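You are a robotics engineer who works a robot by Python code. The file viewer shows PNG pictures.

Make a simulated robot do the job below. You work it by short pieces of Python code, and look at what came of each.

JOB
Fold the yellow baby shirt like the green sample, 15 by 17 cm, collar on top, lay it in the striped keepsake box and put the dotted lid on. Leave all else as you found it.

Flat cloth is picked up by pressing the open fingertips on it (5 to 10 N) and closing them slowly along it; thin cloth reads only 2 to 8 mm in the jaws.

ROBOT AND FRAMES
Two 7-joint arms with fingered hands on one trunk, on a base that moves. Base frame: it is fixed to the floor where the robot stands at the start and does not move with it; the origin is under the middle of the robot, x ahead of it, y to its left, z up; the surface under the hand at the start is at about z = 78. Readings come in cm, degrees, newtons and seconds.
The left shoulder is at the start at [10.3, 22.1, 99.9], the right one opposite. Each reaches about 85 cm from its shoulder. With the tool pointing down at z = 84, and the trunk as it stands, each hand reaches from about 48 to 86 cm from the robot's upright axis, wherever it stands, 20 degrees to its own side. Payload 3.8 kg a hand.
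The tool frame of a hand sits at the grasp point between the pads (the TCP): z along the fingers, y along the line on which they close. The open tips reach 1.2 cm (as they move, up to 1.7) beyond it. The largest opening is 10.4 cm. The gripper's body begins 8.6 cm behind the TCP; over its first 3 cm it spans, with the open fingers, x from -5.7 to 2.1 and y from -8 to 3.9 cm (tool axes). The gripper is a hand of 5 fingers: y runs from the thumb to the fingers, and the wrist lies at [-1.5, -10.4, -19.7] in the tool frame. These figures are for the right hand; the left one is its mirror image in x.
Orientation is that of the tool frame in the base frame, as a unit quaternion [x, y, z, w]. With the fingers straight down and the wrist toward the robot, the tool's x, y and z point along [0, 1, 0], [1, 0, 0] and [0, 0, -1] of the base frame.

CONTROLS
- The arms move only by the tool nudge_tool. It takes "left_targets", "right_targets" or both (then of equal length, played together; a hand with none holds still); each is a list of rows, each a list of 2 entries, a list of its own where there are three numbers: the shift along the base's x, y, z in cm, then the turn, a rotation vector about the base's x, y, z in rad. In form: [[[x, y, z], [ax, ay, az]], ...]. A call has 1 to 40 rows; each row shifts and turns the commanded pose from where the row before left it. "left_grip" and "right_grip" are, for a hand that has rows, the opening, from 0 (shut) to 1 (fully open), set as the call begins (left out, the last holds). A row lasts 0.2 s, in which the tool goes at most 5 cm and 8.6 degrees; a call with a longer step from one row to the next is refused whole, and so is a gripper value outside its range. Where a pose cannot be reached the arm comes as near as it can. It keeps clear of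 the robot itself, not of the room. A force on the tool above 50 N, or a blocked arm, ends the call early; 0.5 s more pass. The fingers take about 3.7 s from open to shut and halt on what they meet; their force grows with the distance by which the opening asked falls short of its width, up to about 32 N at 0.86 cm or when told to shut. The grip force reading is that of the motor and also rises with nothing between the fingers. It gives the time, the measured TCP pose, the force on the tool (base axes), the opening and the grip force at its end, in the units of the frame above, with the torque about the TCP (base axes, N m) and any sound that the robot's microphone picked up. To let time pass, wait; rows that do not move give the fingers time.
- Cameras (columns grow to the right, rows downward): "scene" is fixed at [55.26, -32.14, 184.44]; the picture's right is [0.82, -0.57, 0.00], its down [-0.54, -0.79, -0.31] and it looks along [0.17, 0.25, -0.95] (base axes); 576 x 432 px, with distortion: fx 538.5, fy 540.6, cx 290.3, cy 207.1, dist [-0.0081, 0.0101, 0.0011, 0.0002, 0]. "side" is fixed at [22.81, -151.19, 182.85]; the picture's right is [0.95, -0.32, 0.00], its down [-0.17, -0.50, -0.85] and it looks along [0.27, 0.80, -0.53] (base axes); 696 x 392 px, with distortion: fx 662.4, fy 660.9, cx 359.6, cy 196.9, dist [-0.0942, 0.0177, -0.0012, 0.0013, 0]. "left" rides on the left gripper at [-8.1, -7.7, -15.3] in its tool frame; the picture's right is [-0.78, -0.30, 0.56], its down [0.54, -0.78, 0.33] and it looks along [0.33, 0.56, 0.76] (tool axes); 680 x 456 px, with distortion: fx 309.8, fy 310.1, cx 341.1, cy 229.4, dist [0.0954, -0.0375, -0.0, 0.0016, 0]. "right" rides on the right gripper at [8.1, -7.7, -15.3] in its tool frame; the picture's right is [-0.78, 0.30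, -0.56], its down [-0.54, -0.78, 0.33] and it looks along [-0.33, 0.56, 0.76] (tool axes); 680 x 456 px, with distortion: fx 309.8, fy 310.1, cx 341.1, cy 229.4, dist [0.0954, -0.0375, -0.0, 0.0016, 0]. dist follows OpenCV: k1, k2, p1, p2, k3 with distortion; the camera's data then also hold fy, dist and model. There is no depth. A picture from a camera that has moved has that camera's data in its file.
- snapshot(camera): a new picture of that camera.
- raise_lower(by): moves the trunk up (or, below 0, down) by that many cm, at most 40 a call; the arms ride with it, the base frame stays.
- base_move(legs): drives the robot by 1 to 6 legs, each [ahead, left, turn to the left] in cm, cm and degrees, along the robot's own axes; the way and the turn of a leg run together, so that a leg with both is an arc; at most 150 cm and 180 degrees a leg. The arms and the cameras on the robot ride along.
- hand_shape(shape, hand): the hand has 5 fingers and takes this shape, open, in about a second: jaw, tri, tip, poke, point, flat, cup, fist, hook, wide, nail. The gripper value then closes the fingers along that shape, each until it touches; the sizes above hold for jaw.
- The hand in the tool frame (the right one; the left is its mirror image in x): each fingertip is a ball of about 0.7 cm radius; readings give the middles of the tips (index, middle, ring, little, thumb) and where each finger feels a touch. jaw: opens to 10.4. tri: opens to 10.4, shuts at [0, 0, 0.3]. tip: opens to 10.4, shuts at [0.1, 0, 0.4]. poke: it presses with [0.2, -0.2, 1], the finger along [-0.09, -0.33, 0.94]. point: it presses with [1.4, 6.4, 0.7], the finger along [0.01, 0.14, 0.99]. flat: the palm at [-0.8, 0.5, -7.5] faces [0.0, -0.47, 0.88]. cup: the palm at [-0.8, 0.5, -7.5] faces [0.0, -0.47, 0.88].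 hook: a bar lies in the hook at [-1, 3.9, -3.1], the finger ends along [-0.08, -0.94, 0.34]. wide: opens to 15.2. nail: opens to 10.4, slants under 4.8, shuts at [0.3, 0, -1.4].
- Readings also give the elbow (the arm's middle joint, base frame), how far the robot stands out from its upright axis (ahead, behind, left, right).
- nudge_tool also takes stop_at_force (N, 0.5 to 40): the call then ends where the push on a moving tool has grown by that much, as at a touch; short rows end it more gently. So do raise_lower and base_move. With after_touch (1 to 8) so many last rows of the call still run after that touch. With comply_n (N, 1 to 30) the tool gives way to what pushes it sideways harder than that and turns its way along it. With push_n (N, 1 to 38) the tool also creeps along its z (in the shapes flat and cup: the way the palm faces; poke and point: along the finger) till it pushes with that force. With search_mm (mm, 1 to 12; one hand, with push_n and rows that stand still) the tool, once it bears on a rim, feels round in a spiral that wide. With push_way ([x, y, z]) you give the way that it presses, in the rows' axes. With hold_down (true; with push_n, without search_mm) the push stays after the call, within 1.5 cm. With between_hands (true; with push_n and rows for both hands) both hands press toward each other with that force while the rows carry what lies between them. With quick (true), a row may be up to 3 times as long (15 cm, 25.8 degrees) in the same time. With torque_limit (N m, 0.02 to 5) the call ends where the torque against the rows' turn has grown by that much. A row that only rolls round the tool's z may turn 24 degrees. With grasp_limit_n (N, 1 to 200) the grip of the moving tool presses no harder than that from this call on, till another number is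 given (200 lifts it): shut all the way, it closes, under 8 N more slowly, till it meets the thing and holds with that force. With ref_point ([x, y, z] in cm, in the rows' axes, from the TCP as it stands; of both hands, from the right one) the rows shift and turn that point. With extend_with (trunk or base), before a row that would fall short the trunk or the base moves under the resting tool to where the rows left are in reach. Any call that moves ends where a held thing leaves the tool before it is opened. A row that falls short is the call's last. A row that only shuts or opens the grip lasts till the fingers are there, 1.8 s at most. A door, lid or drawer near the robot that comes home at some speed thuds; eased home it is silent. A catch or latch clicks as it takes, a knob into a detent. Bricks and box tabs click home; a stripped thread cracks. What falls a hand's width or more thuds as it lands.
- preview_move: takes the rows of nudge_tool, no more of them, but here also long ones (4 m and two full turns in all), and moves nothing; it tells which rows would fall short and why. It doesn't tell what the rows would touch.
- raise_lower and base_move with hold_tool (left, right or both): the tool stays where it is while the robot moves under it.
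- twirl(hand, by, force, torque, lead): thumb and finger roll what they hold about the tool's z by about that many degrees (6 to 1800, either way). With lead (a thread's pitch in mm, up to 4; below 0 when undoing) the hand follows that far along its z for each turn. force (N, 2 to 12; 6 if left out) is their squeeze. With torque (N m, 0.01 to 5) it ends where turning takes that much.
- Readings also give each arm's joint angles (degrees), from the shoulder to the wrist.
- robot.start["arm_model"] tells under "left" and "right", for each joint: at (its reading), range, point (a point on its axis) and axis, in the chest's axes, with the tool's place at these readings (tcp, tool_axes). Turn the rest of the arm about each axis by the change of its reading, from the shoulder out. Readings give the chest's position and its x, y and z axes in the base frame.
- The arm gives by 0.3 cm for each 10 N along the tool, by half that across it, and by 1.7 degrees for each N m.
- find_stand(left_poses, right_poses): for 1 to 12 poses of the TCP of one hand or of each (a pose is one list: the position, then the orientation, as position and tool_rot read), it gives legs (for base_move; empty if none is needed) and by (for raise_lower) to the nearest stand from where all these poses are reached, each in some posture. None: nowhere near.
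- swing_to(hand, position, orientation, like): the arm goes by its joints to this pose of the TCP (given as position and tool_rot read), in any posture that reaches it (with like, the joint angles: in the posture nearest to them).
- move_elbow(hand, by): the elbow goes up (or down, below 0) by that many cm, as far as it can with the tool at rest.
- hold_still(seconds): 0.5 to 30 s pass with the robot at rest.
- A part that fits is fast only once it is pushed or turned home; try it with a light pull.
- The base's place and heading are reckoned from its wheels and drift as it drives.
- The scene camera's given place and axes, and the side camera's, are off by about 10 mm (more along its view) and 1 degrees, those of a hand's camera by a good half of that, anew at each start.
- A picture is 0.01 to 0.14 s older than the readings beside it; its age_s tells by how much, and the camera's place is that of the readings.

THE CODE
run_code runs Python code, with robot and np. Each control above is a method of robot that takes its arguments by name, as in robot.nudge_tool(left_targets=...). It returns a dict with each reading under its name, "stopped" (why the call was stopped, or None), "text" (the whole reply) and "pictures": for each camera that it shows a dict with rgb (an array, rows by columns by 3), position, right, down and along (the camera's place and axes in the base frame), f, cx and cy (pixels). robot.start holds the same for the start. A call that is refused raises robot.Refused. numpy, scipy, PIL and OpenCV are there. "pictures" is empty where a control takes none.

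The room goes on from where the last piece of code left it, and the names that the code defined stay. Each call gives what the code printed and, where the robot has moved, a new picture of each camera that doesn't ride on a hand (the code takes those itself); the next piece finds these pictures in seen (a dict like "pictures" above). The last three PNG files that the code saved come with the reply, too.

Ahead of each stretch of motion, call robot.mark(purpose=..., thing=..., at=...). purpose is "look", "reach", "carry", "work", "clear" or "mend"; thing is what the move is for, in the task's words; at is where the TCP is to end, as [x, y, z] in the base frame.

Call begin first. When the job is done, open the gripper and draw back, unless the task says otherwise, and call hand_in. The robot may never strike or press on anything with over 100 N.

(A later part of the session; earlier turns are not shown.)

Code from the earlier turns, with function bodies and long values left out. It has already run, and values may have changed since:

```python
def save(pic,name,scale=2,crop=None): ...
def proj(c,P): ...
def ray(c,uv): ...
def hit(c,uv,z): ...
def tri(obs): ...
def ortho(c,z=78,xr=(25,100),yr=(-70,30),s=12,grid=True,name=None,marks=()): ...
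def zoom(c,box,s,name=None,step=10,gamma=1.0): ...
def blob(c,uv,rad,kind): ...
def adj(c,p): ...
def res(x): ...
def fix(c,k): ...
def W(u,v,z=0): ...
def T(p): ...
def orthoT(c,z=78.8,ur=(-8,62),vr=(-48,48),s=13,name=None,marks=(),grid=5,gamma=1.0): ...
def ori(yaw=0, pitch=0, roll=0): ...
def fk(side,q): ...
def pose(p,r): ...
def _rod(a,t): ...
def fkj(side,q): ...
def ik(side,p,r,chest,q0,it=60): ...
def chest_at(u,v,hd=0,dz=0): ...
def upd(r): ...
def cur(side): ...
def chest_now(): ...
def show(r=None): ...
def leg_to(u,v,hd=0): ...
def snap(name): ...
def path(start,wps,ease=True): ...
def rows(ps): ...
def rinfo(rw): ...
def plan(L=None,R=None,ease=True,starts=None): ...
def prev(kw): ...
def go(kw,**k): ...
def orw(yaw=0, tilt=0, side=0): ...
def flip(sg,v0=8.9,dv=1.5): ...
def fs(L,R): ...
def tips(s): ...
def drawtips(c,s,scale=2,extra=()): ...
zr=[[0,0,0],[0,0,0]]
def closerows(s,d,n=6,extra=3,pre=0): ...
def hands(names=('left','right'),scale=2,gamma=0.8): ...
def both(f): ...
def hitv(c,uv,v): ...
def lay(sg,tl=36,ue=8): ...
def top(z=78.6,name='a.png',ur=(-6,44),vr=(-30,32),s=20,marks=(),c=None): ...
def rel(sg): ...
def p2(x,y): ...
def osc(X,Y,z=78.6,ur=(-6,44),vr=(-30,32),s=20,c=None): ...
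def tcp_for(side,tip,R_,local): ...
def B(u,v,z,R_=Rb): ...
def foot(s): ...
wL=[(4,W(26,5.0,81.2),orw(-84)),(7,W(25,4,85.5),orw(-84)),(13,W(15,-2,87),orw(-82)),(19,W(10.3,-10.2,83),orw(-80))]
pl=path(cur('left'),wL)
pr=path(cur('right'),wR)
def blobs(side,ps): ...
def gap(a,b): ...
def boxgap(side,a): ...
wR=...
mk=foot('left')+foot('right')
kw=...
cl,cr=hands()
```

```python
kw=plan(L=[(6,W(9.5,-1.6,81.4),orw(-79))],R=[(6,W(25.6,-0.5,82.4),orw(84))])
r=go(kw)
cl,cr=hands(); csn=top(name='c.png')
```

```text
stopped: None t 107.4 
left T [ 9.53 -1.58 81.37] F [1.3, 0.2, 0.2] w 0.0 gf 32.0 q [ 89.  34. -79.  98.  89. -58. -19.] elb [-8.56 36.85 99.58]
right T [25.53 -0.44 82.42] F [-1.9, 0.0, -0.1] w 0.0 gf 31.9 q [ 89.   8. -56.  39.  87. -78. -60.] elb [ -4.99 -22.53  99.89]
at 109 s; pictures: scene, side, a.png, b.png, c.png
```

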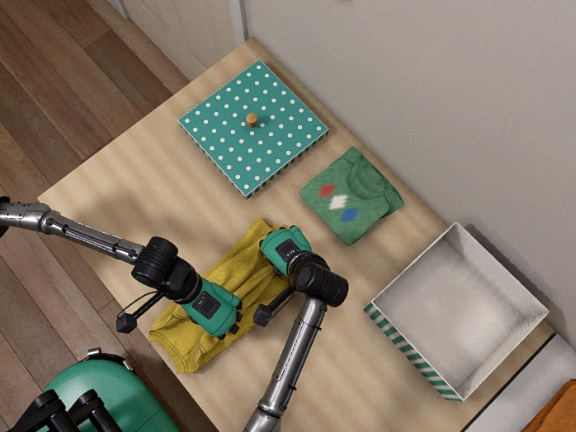

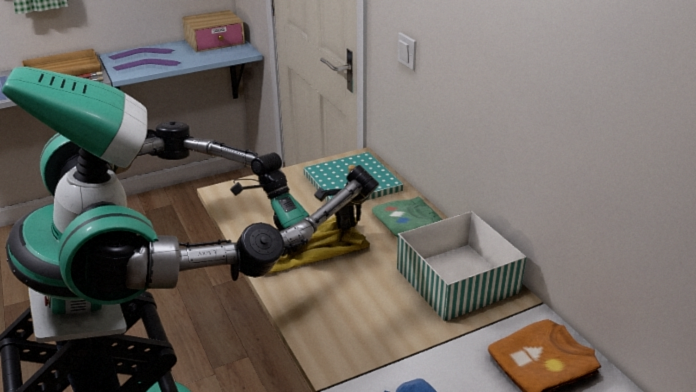

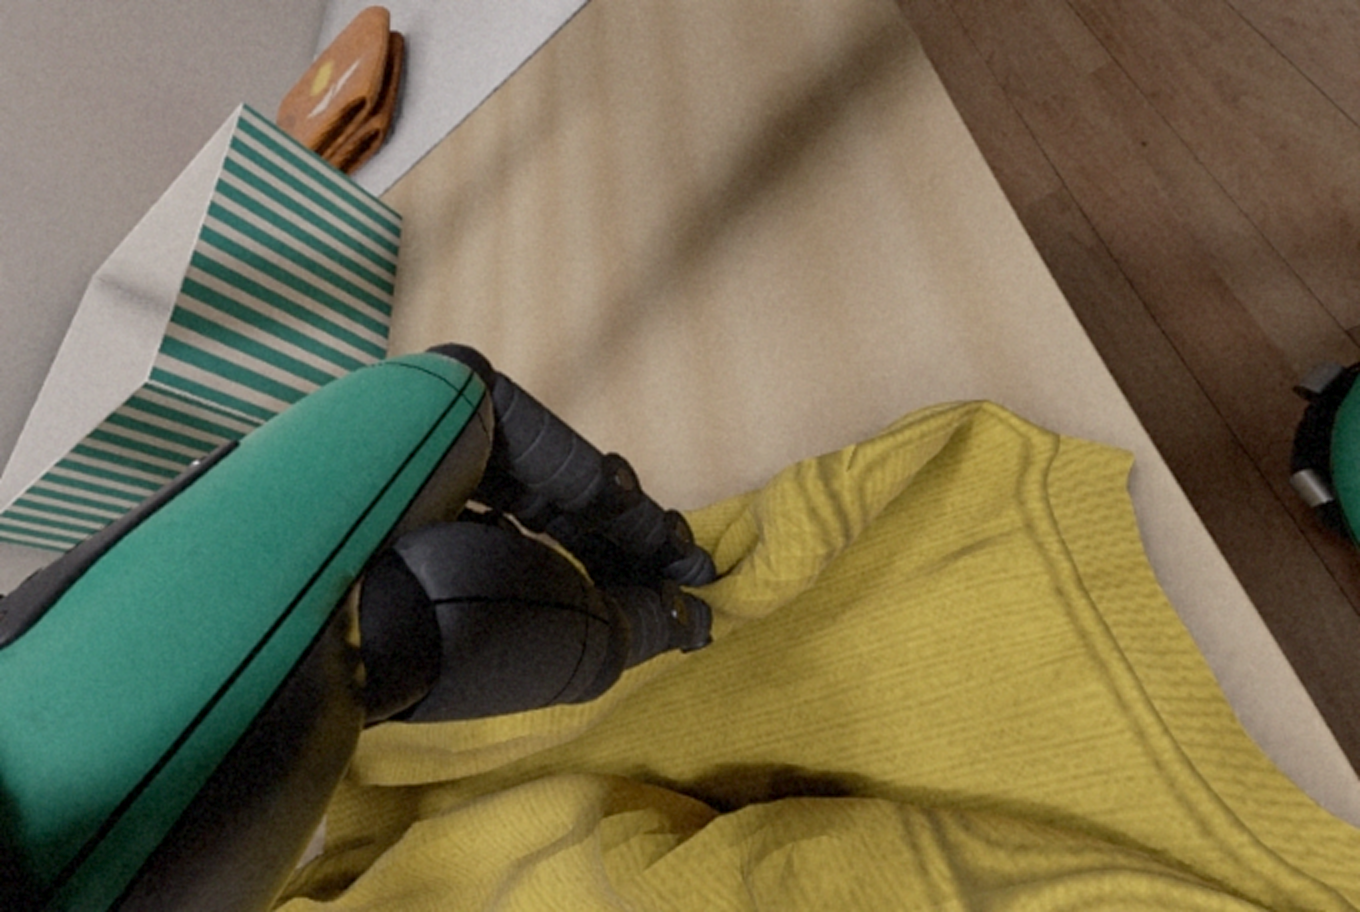

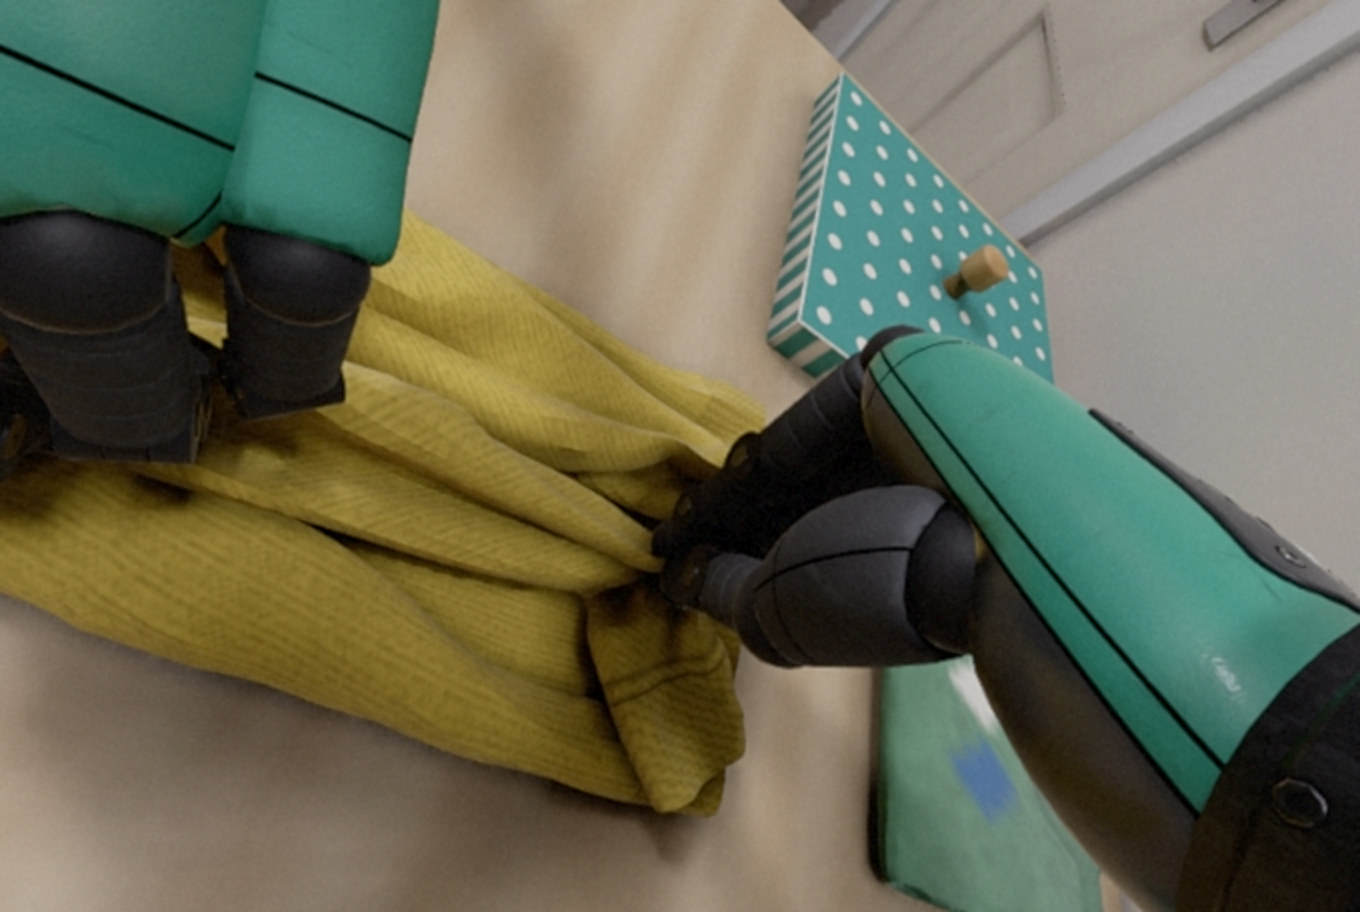

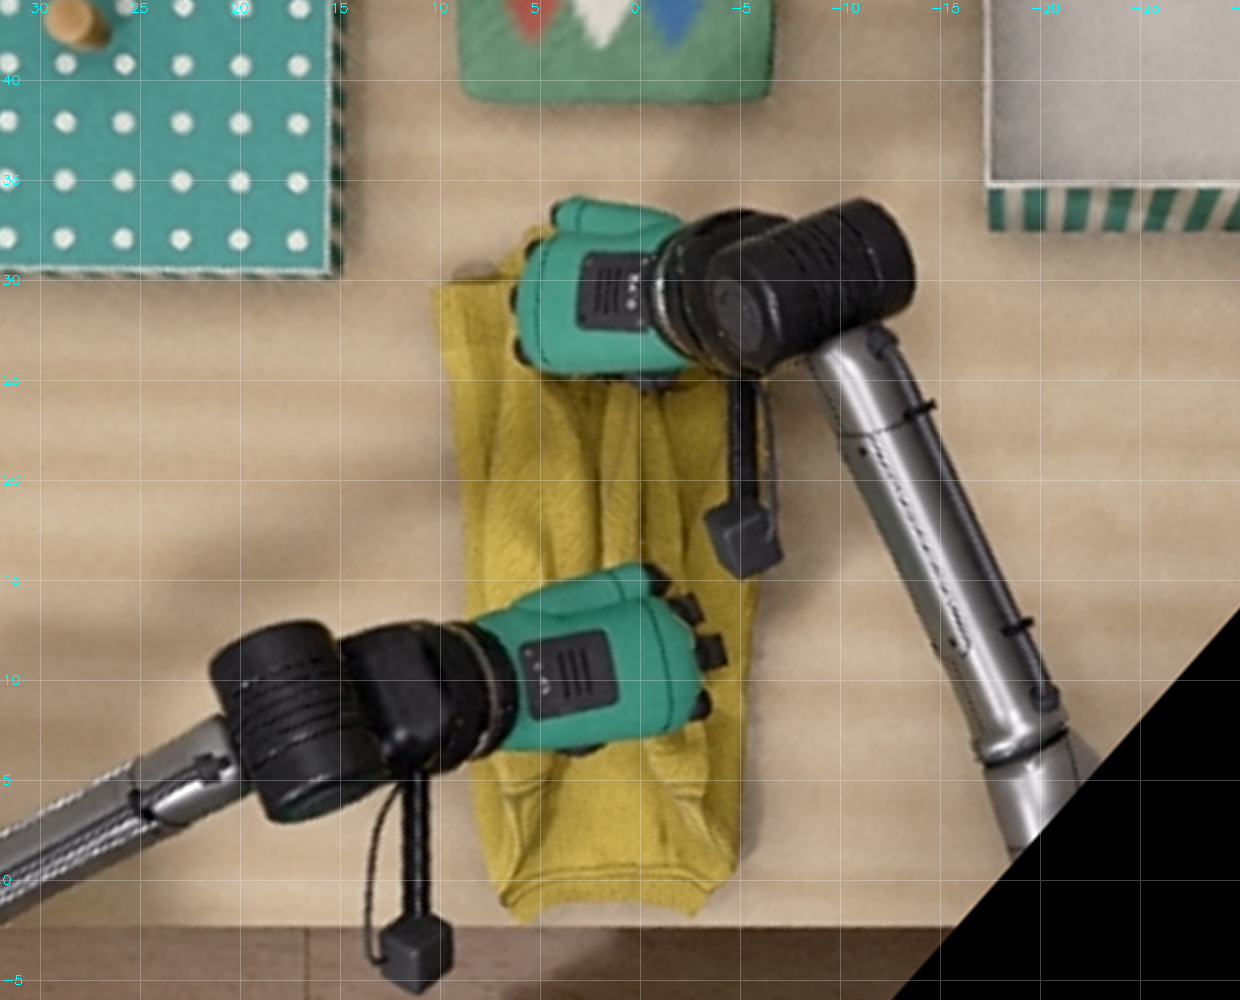

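```python
show()
mk=foot('left')+foot('right')
orthoT(cr,z=79.3,ur=(5,40),vr=(-17,20),s=28,name='a.png',gamma=0.7,marks=mk)
zoom(cr,(100,230,440,440),4,'b.png',step=0,gamma=0.65)
csd=snap('side'); zoom(csd,(230,190,400,290),8,'c.png',step=0,gamma=0.7);
print(T(cr['position']))
```

```text
left T [ 9.53 -1.58 81.37] F [1.3, 0.2, 0.2] w 0.0 gf 32.0 q [ 89.  34. -79.  98.  89. -58. -19.] elb [-8.56 36.85 99.58]
right T [25.53 -0.44 82.42] F [-1.9, 0.0, -0.1] w 0.0 gf 31.9 q [ 89.   8. -56.  39.  87. -78. -60.] elb [ -4.99 -22.53  99.89]
[16.21 -7.43 97.86]
at 109 s; pictures: a.png, b.png, c.png
```

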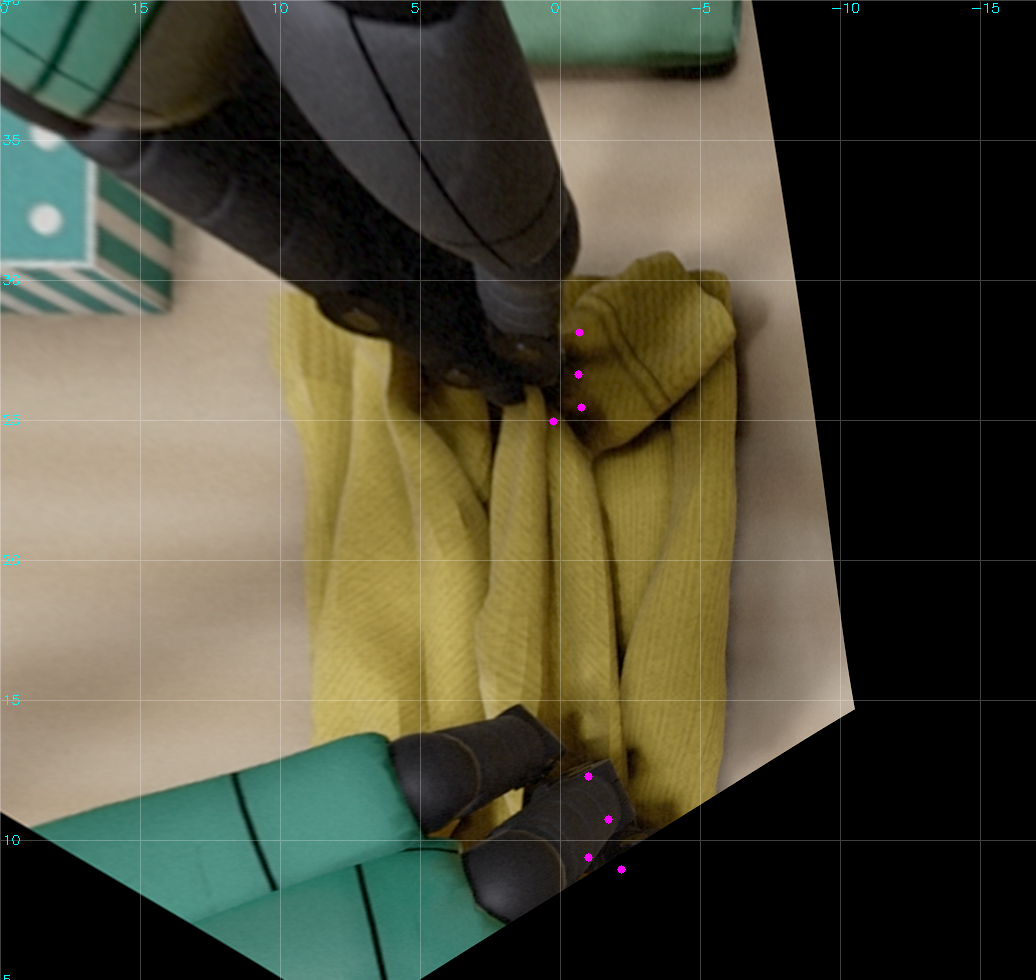

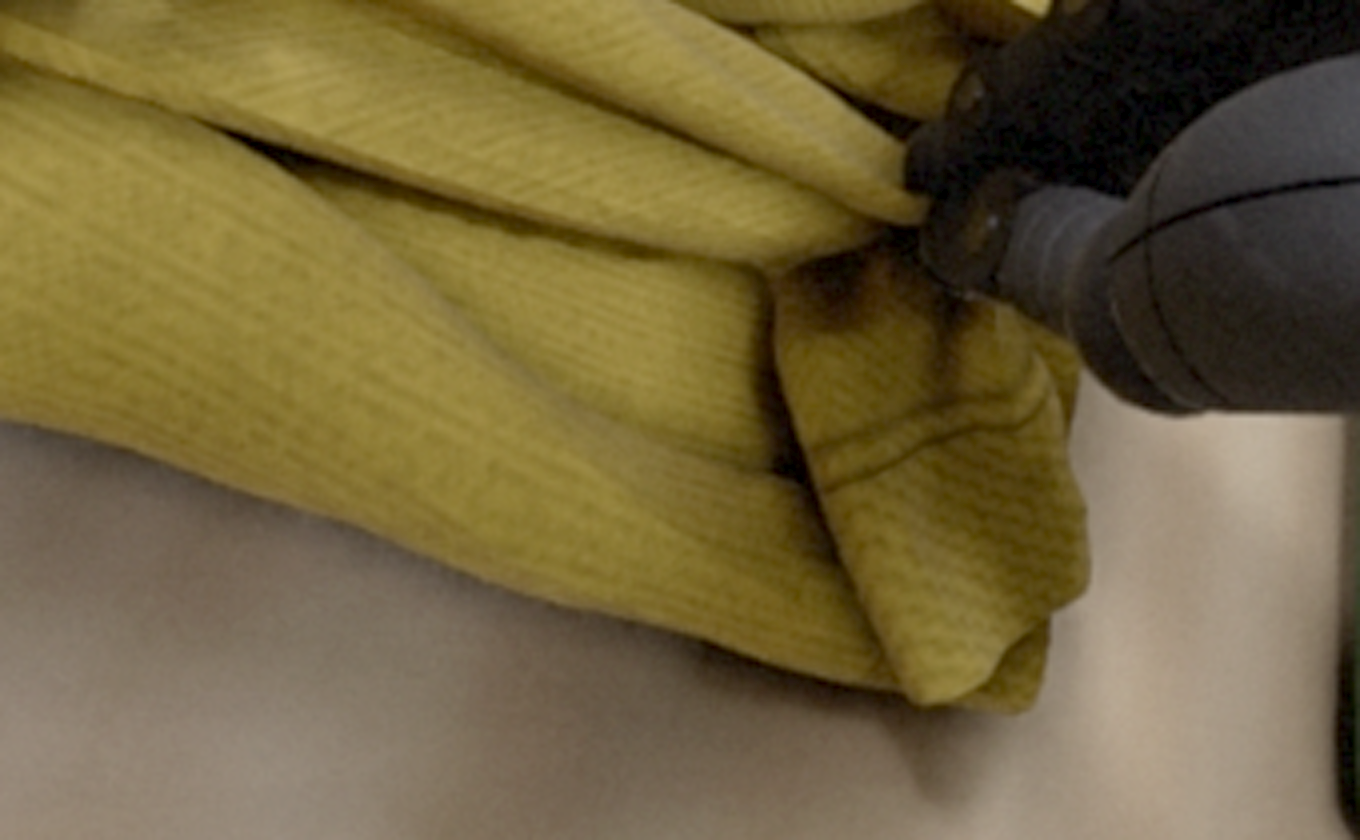

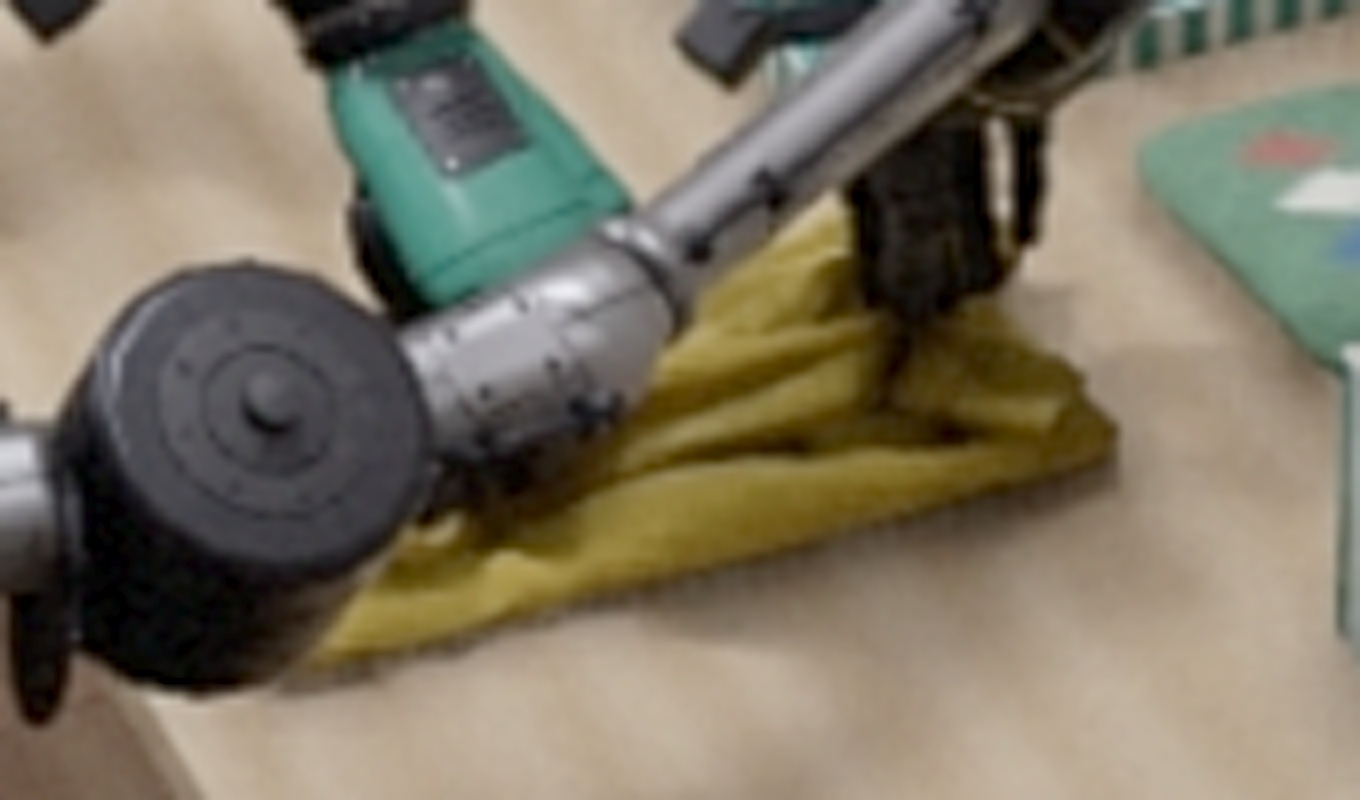

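```python
kw=plan(L=[(7,W(9.7,-2.4,80.8),orw(-80,0,-28))],R=[(3,W(25.3,0.4,81.6),orw(85)),(7,W(25.0,0.8,80.5),orw(86))]); r=prev(kw)
print(gap(path(cur('left'),[(7,W(9.7,-2.4,80.8),orw(-80,0,-28))])[-1],(W(25.0,0.8,80.5),orw(86))))
r=go(kw)
cl,cr=hands(); csn=top(name='c.png')
```

```text
{'left_targets': (7, np.float64(0.22), np.float64(5.9)), 'right_targets': (7, np.float64(0.51), np.float64(0.6))}
every row is in reach
left fingertips at the last pose, as now bent (base frame): [[48.9, -17.6, 80.7], [50.6, -17.0, 80.4], [52.1, -16.0, 80.5], [53.4, -15.1, 81.6], [49.2, -16.4, 80.2]]
right fingertips at the last pose, as now bent (base frame): [[63.5, -10.8, 80.0], [65.3, -11.3, 80.2], [66.9, -11.1, 80.5], [68.4, -10.8, 81.7], [64.1, -11.6, 80.2]]
6.026731362619702
stopped: None t 111.3 
left T [ 9.68 -2.41 80.84] F [0.9, 0.4, 0.0] w 0.0 gf 31.9 q [ 68.  40. -65.  98. 109. -43. -47.] elb [-13.44  39.91  92.9 ]
right T [25.07  0.73 80.52] F [-0.7, -0.1, 0.1] w 0.0 gf 31.9 q [ 88.   5. -56.  36.  87. -77. -64.] elb [ -4.97 -21.25  99.41]
at 114 s; pictures: scene, side, a.png, b.png, c.png
```

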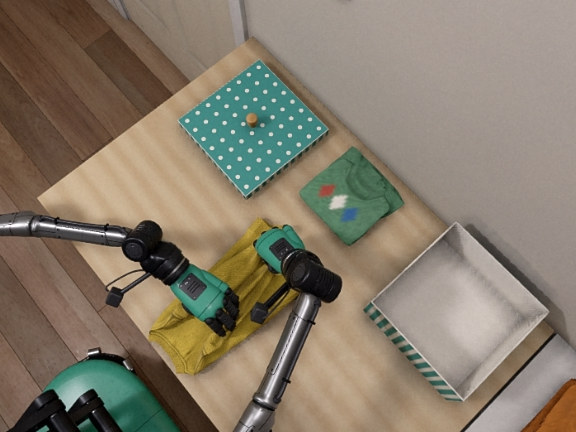

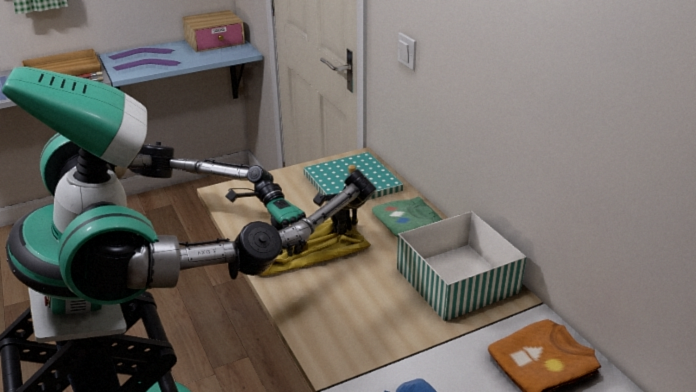

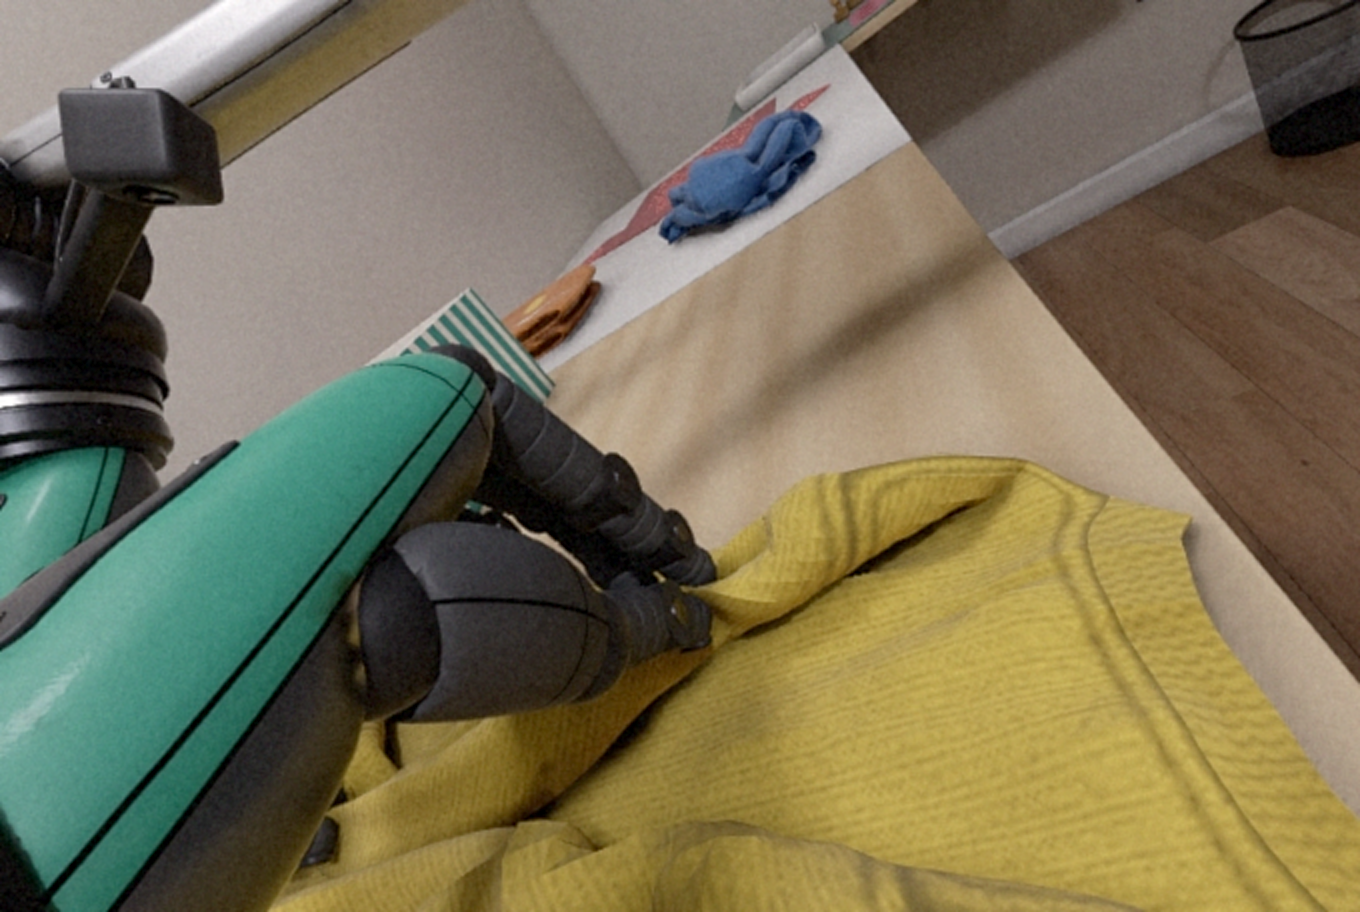

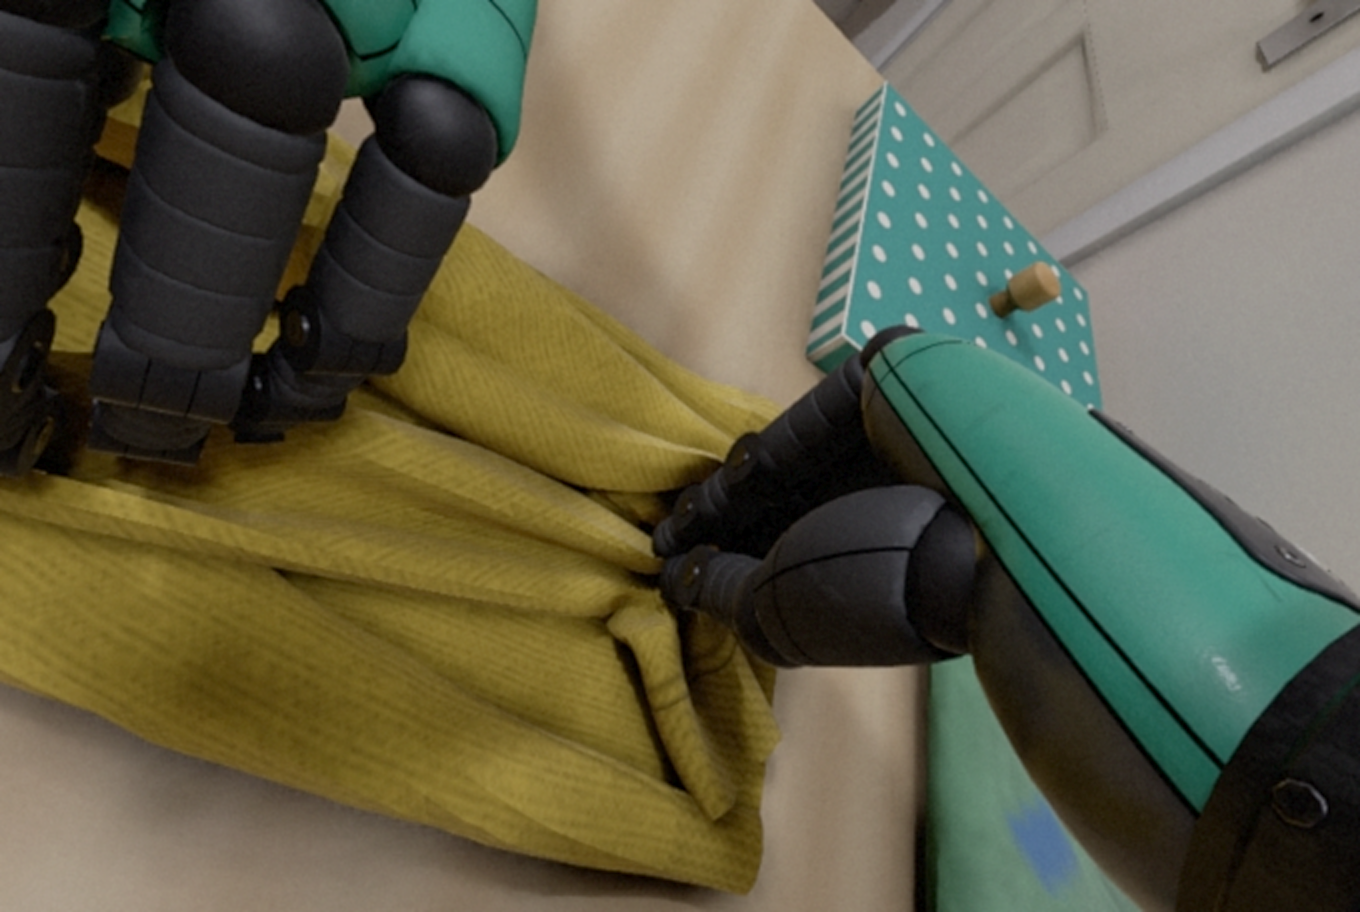

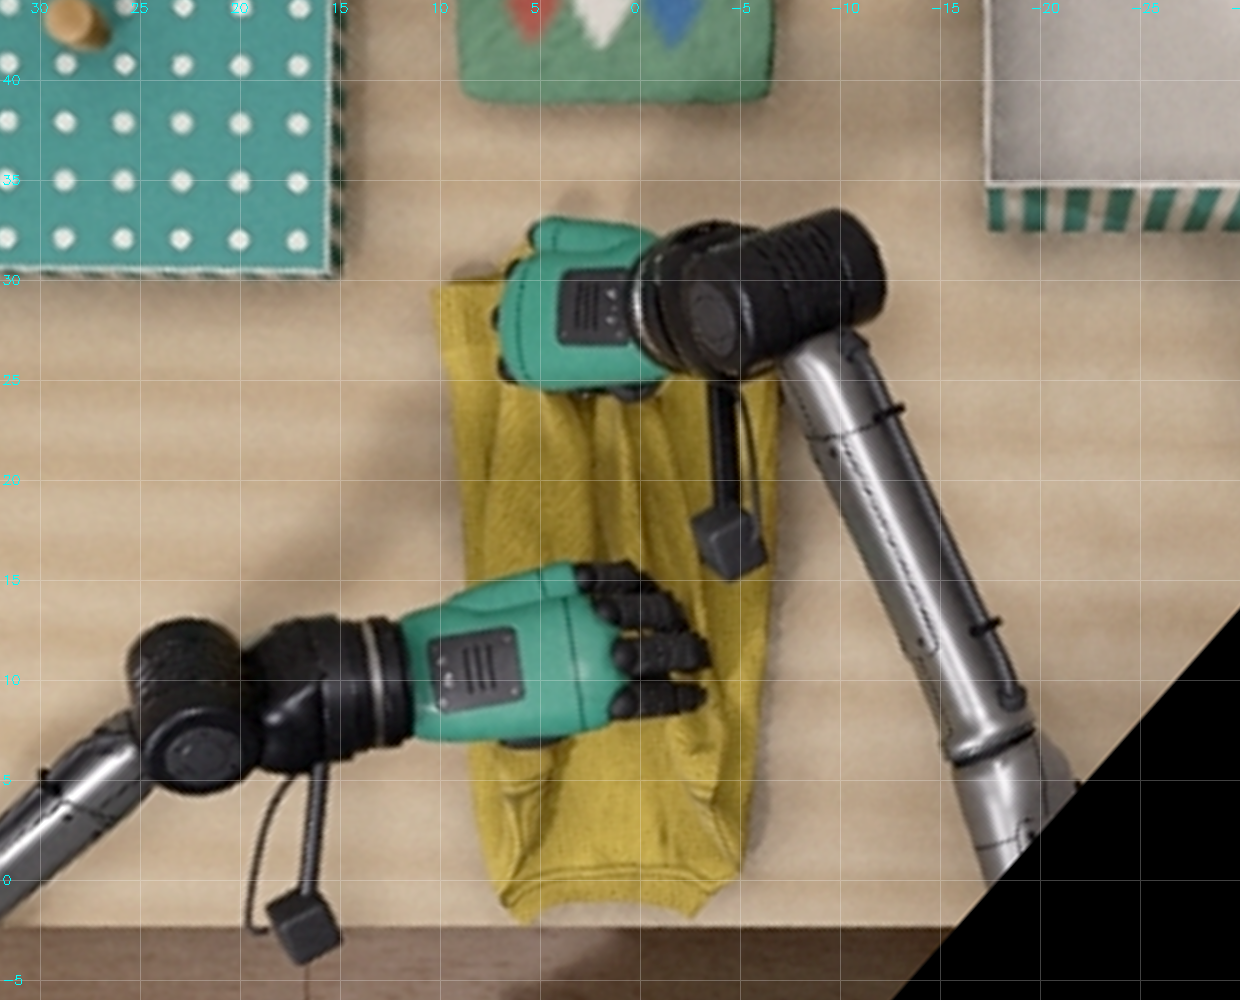

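```python
wL=[(4,W(9.7,-2.3,81.0),orw(-80,0,-28)),(8,W(9.7,0.3,83.3),orw(-80,0,-25)),(13,W(15,9,86.5),orw(-82,0,-10)),(19,W(25.8,14,83.5),orw(-84))]
wR=[(4,W(25,0.7,80.9),orw(86)),(7,W(25,0.3,84.5),orw(86)),(13,W(25.8,-8,85.5),orw(83)),(19,W(26.2,-10.5,83.5),orw(80))]
kw=plan(L=wL,R=wR); r=prev(kw)
pl=path(cur('left'),wL);pr=path(cur('right'),wR)
print(np.round([gap(a,b) for a,b in zip(pl,pr)],1),boxgap('right',pr[-1]),boxgap('right',(W(26.2,-10,79.6),orw(80))))
robot.mark(purpose='reach',thing='yellow baby shirt (hem flaps)',at=list(map(float,W(26.2,-10,79.7))))
if 'every row is in reach' in r['text']:
    r=go(kw,left_grip=0.25,right_grip=0.25)
    cl,cr=hands(); csn=top(name='c.png',marks=foot('left')+foot('right'))
```

```text
{'left_targets': (19, np.float64(2.73), np.float64(3.7)), 'right_targets': (19, np.float64(1.86), np.float64(0.7))}
every row is in reach
left fingertips at the last pose, as now bent (base frame): [[62.4, 1.2, 83.0], [64.1, 1.7, 82.9], [65.6, 2.6, 83.4], [67.0, 2.7, 84.7], [62.8, 2.4, 83.1]]
right fingertips at the last pose, as now bent (base frame): [[66.3, -21.6, 83.0], [68.1, -22.4, 83.2], [69.7, -22.3, 83.5], [71.2, -22.2, 84.7], [66.9, -22.5, 83.2]]
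[ 6.1  6.1  6.1  6.1  6.1  6.3  6.7  7.1  7.5  7.1  6.6  7.2  8.6  9.9 10.8 11.5 12.4 13.3 14.  14.2] 4.569295876132228 2.3883580702031333
stopped: None t 123.5 
left T [25.7  13.93 83.5 ] F [-0.4, -0.2, 0.4] w 2.84 gf 0.1 q [ 93.  23. -68.  44. 104. -79. -68.] elb [ -5.95  31.91 101.8 ]
right T [ 26.22 -10.48  83.5 ] F [0.0, 0.0, -0.1] w 2.6 gf 0.0 q [ 87.  20. -53.  45.  89. -81. -62.] elb [ -6.   -28.63  99.48]
at 124 s; pictures: scene, side, a.png, b.png, c.png
```

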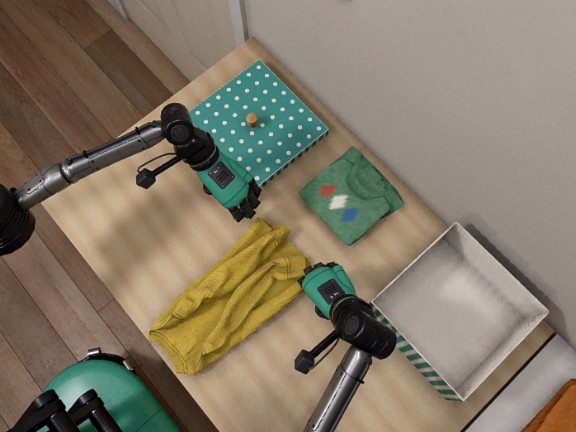

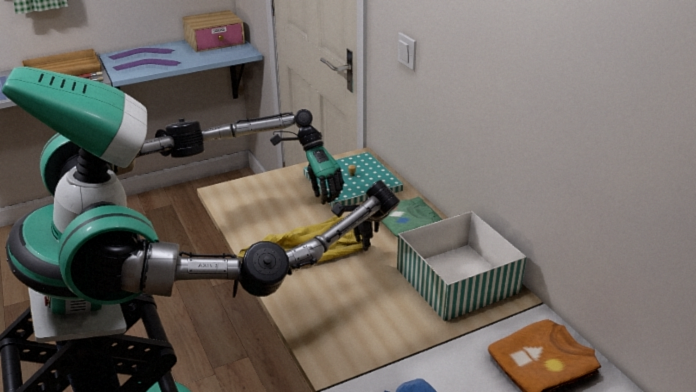

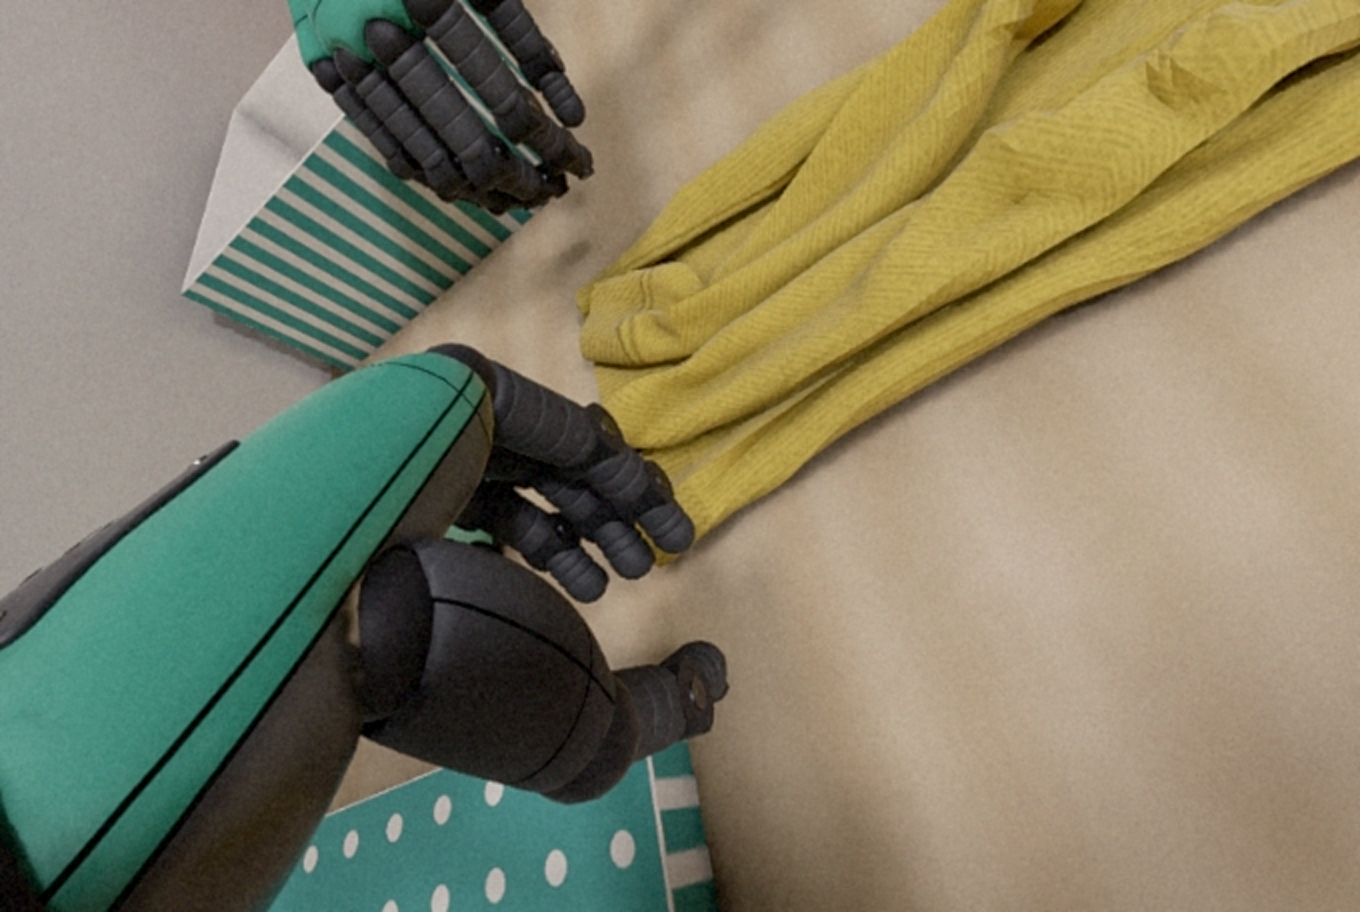

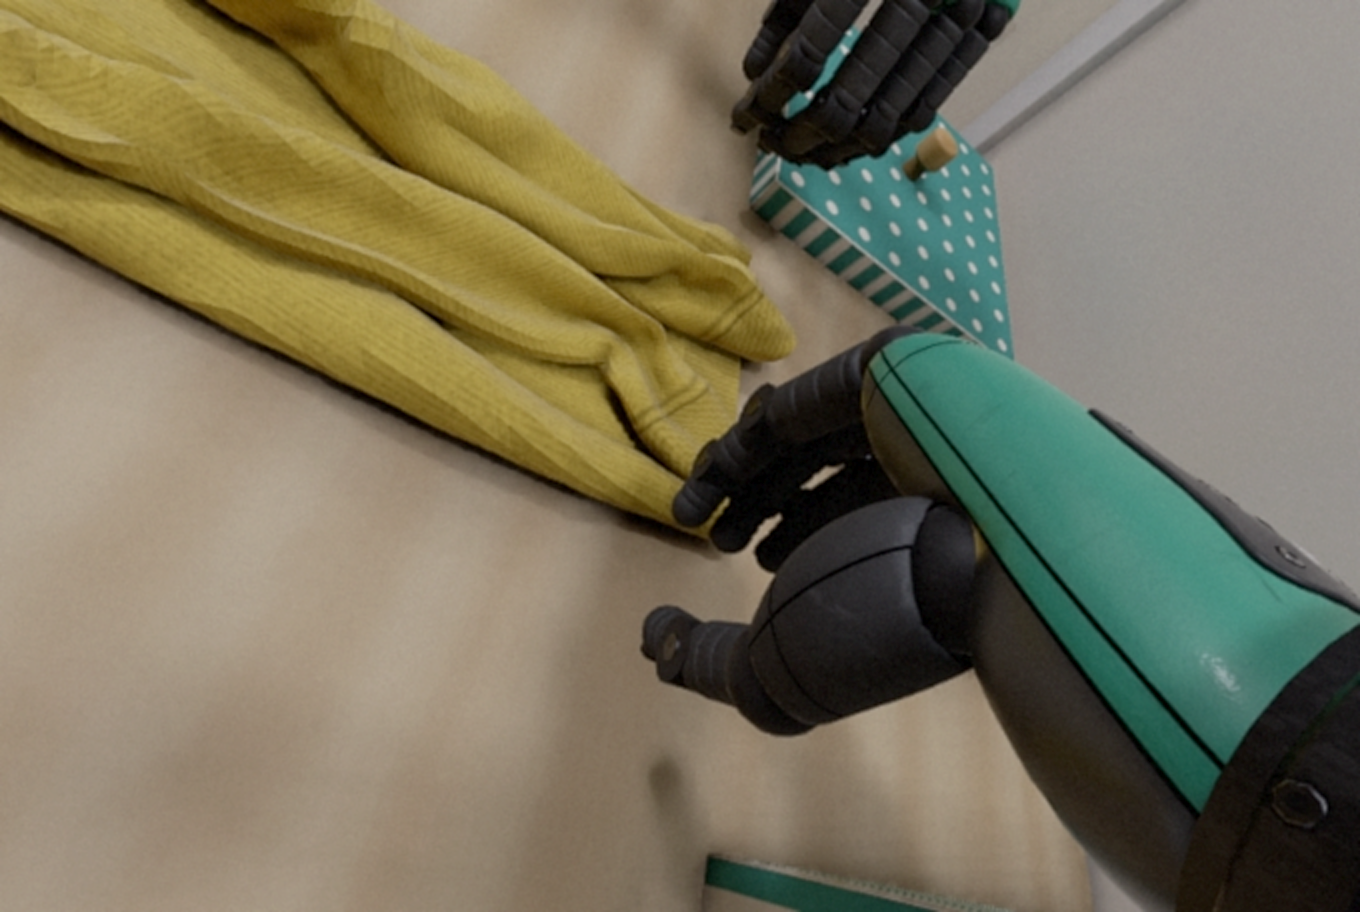

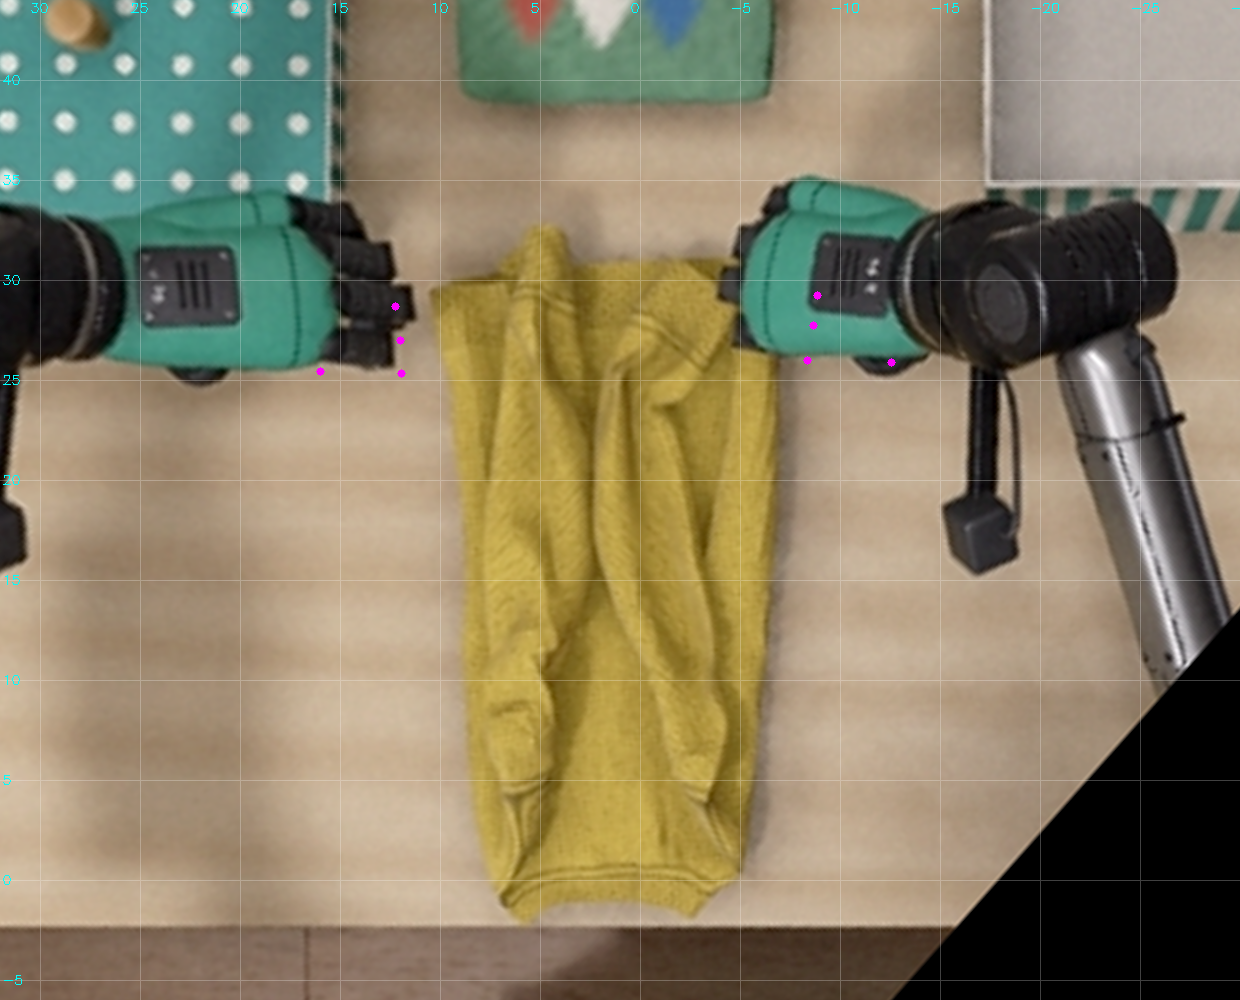

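```python
robot.mark(purpose='work',thing='yellow baby shirt (stroke the hem flaps in)',at=list(map(float,W(26,-6.5,79.9))))
wL=[(4,W(25.6,13.7,80.1),orw(-84)),(6,W(25.6,12.7,79.9),orw(-84)),(11,W(25.6,9.9,79.9),orw(-84))]
wR=[(4,W(26.0,-10.2,80.0),orw(82)),(6,W(26.0,-9.3,79.8),orw(83)),(11,W(26.0,-6.4,79.8),orw(84))]
kw=plan(L=wL,R=wR); r=prev(kw)
if 'every row is in reach' in r['text']:
    r=go(kw)
    cl,cr=hands(); csn=top(name='c.png',marks=foot('left')+foot('right'))
```

```text
{'left_targets': (11, np.float64(1.16), np.float64(0.0)), 'right_targets': (11, np.float64(1.2), np.float64(0.6))}
every row is in reach
left fingertips at the last pose, as now bent (base frame): [[63.3, -4.2, 79.5], [65.0, -3.9, 79.5], [66.6, -3.4, 79.8], [68.2, -3.3, 81.1], [62.9, -0.1, 79.7]]
right fingertips at the last pose, as now bent (base frame): [[65.5, -16.3, 79.4], [67.2, -16.2, 79.4], [68.8, -16.0, 79.7], [70.4, -15.9, 81.0], [66.3, -20.3, 79.5]]
stopped: None t 126.2 
left T [25.63  9.92 79.91] F [-0.3, 0.1, 0.2] w 2.84 gf 0.1 q [ 91.  19. -71.  42. 104. -74. -67.] elb [ -5.66  29.74 100.48]
right T [25.98 -6.49 79.76] F [-0.3, -0.1, 0.2] w 2.6 gf 0.1 q [ 86.  13. -54.  38.  88. -79. -67.] elb [ -5.47 -25.18  98.71]
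at 126 s; pictures: scene, side, a.png, b.png, c.png
```

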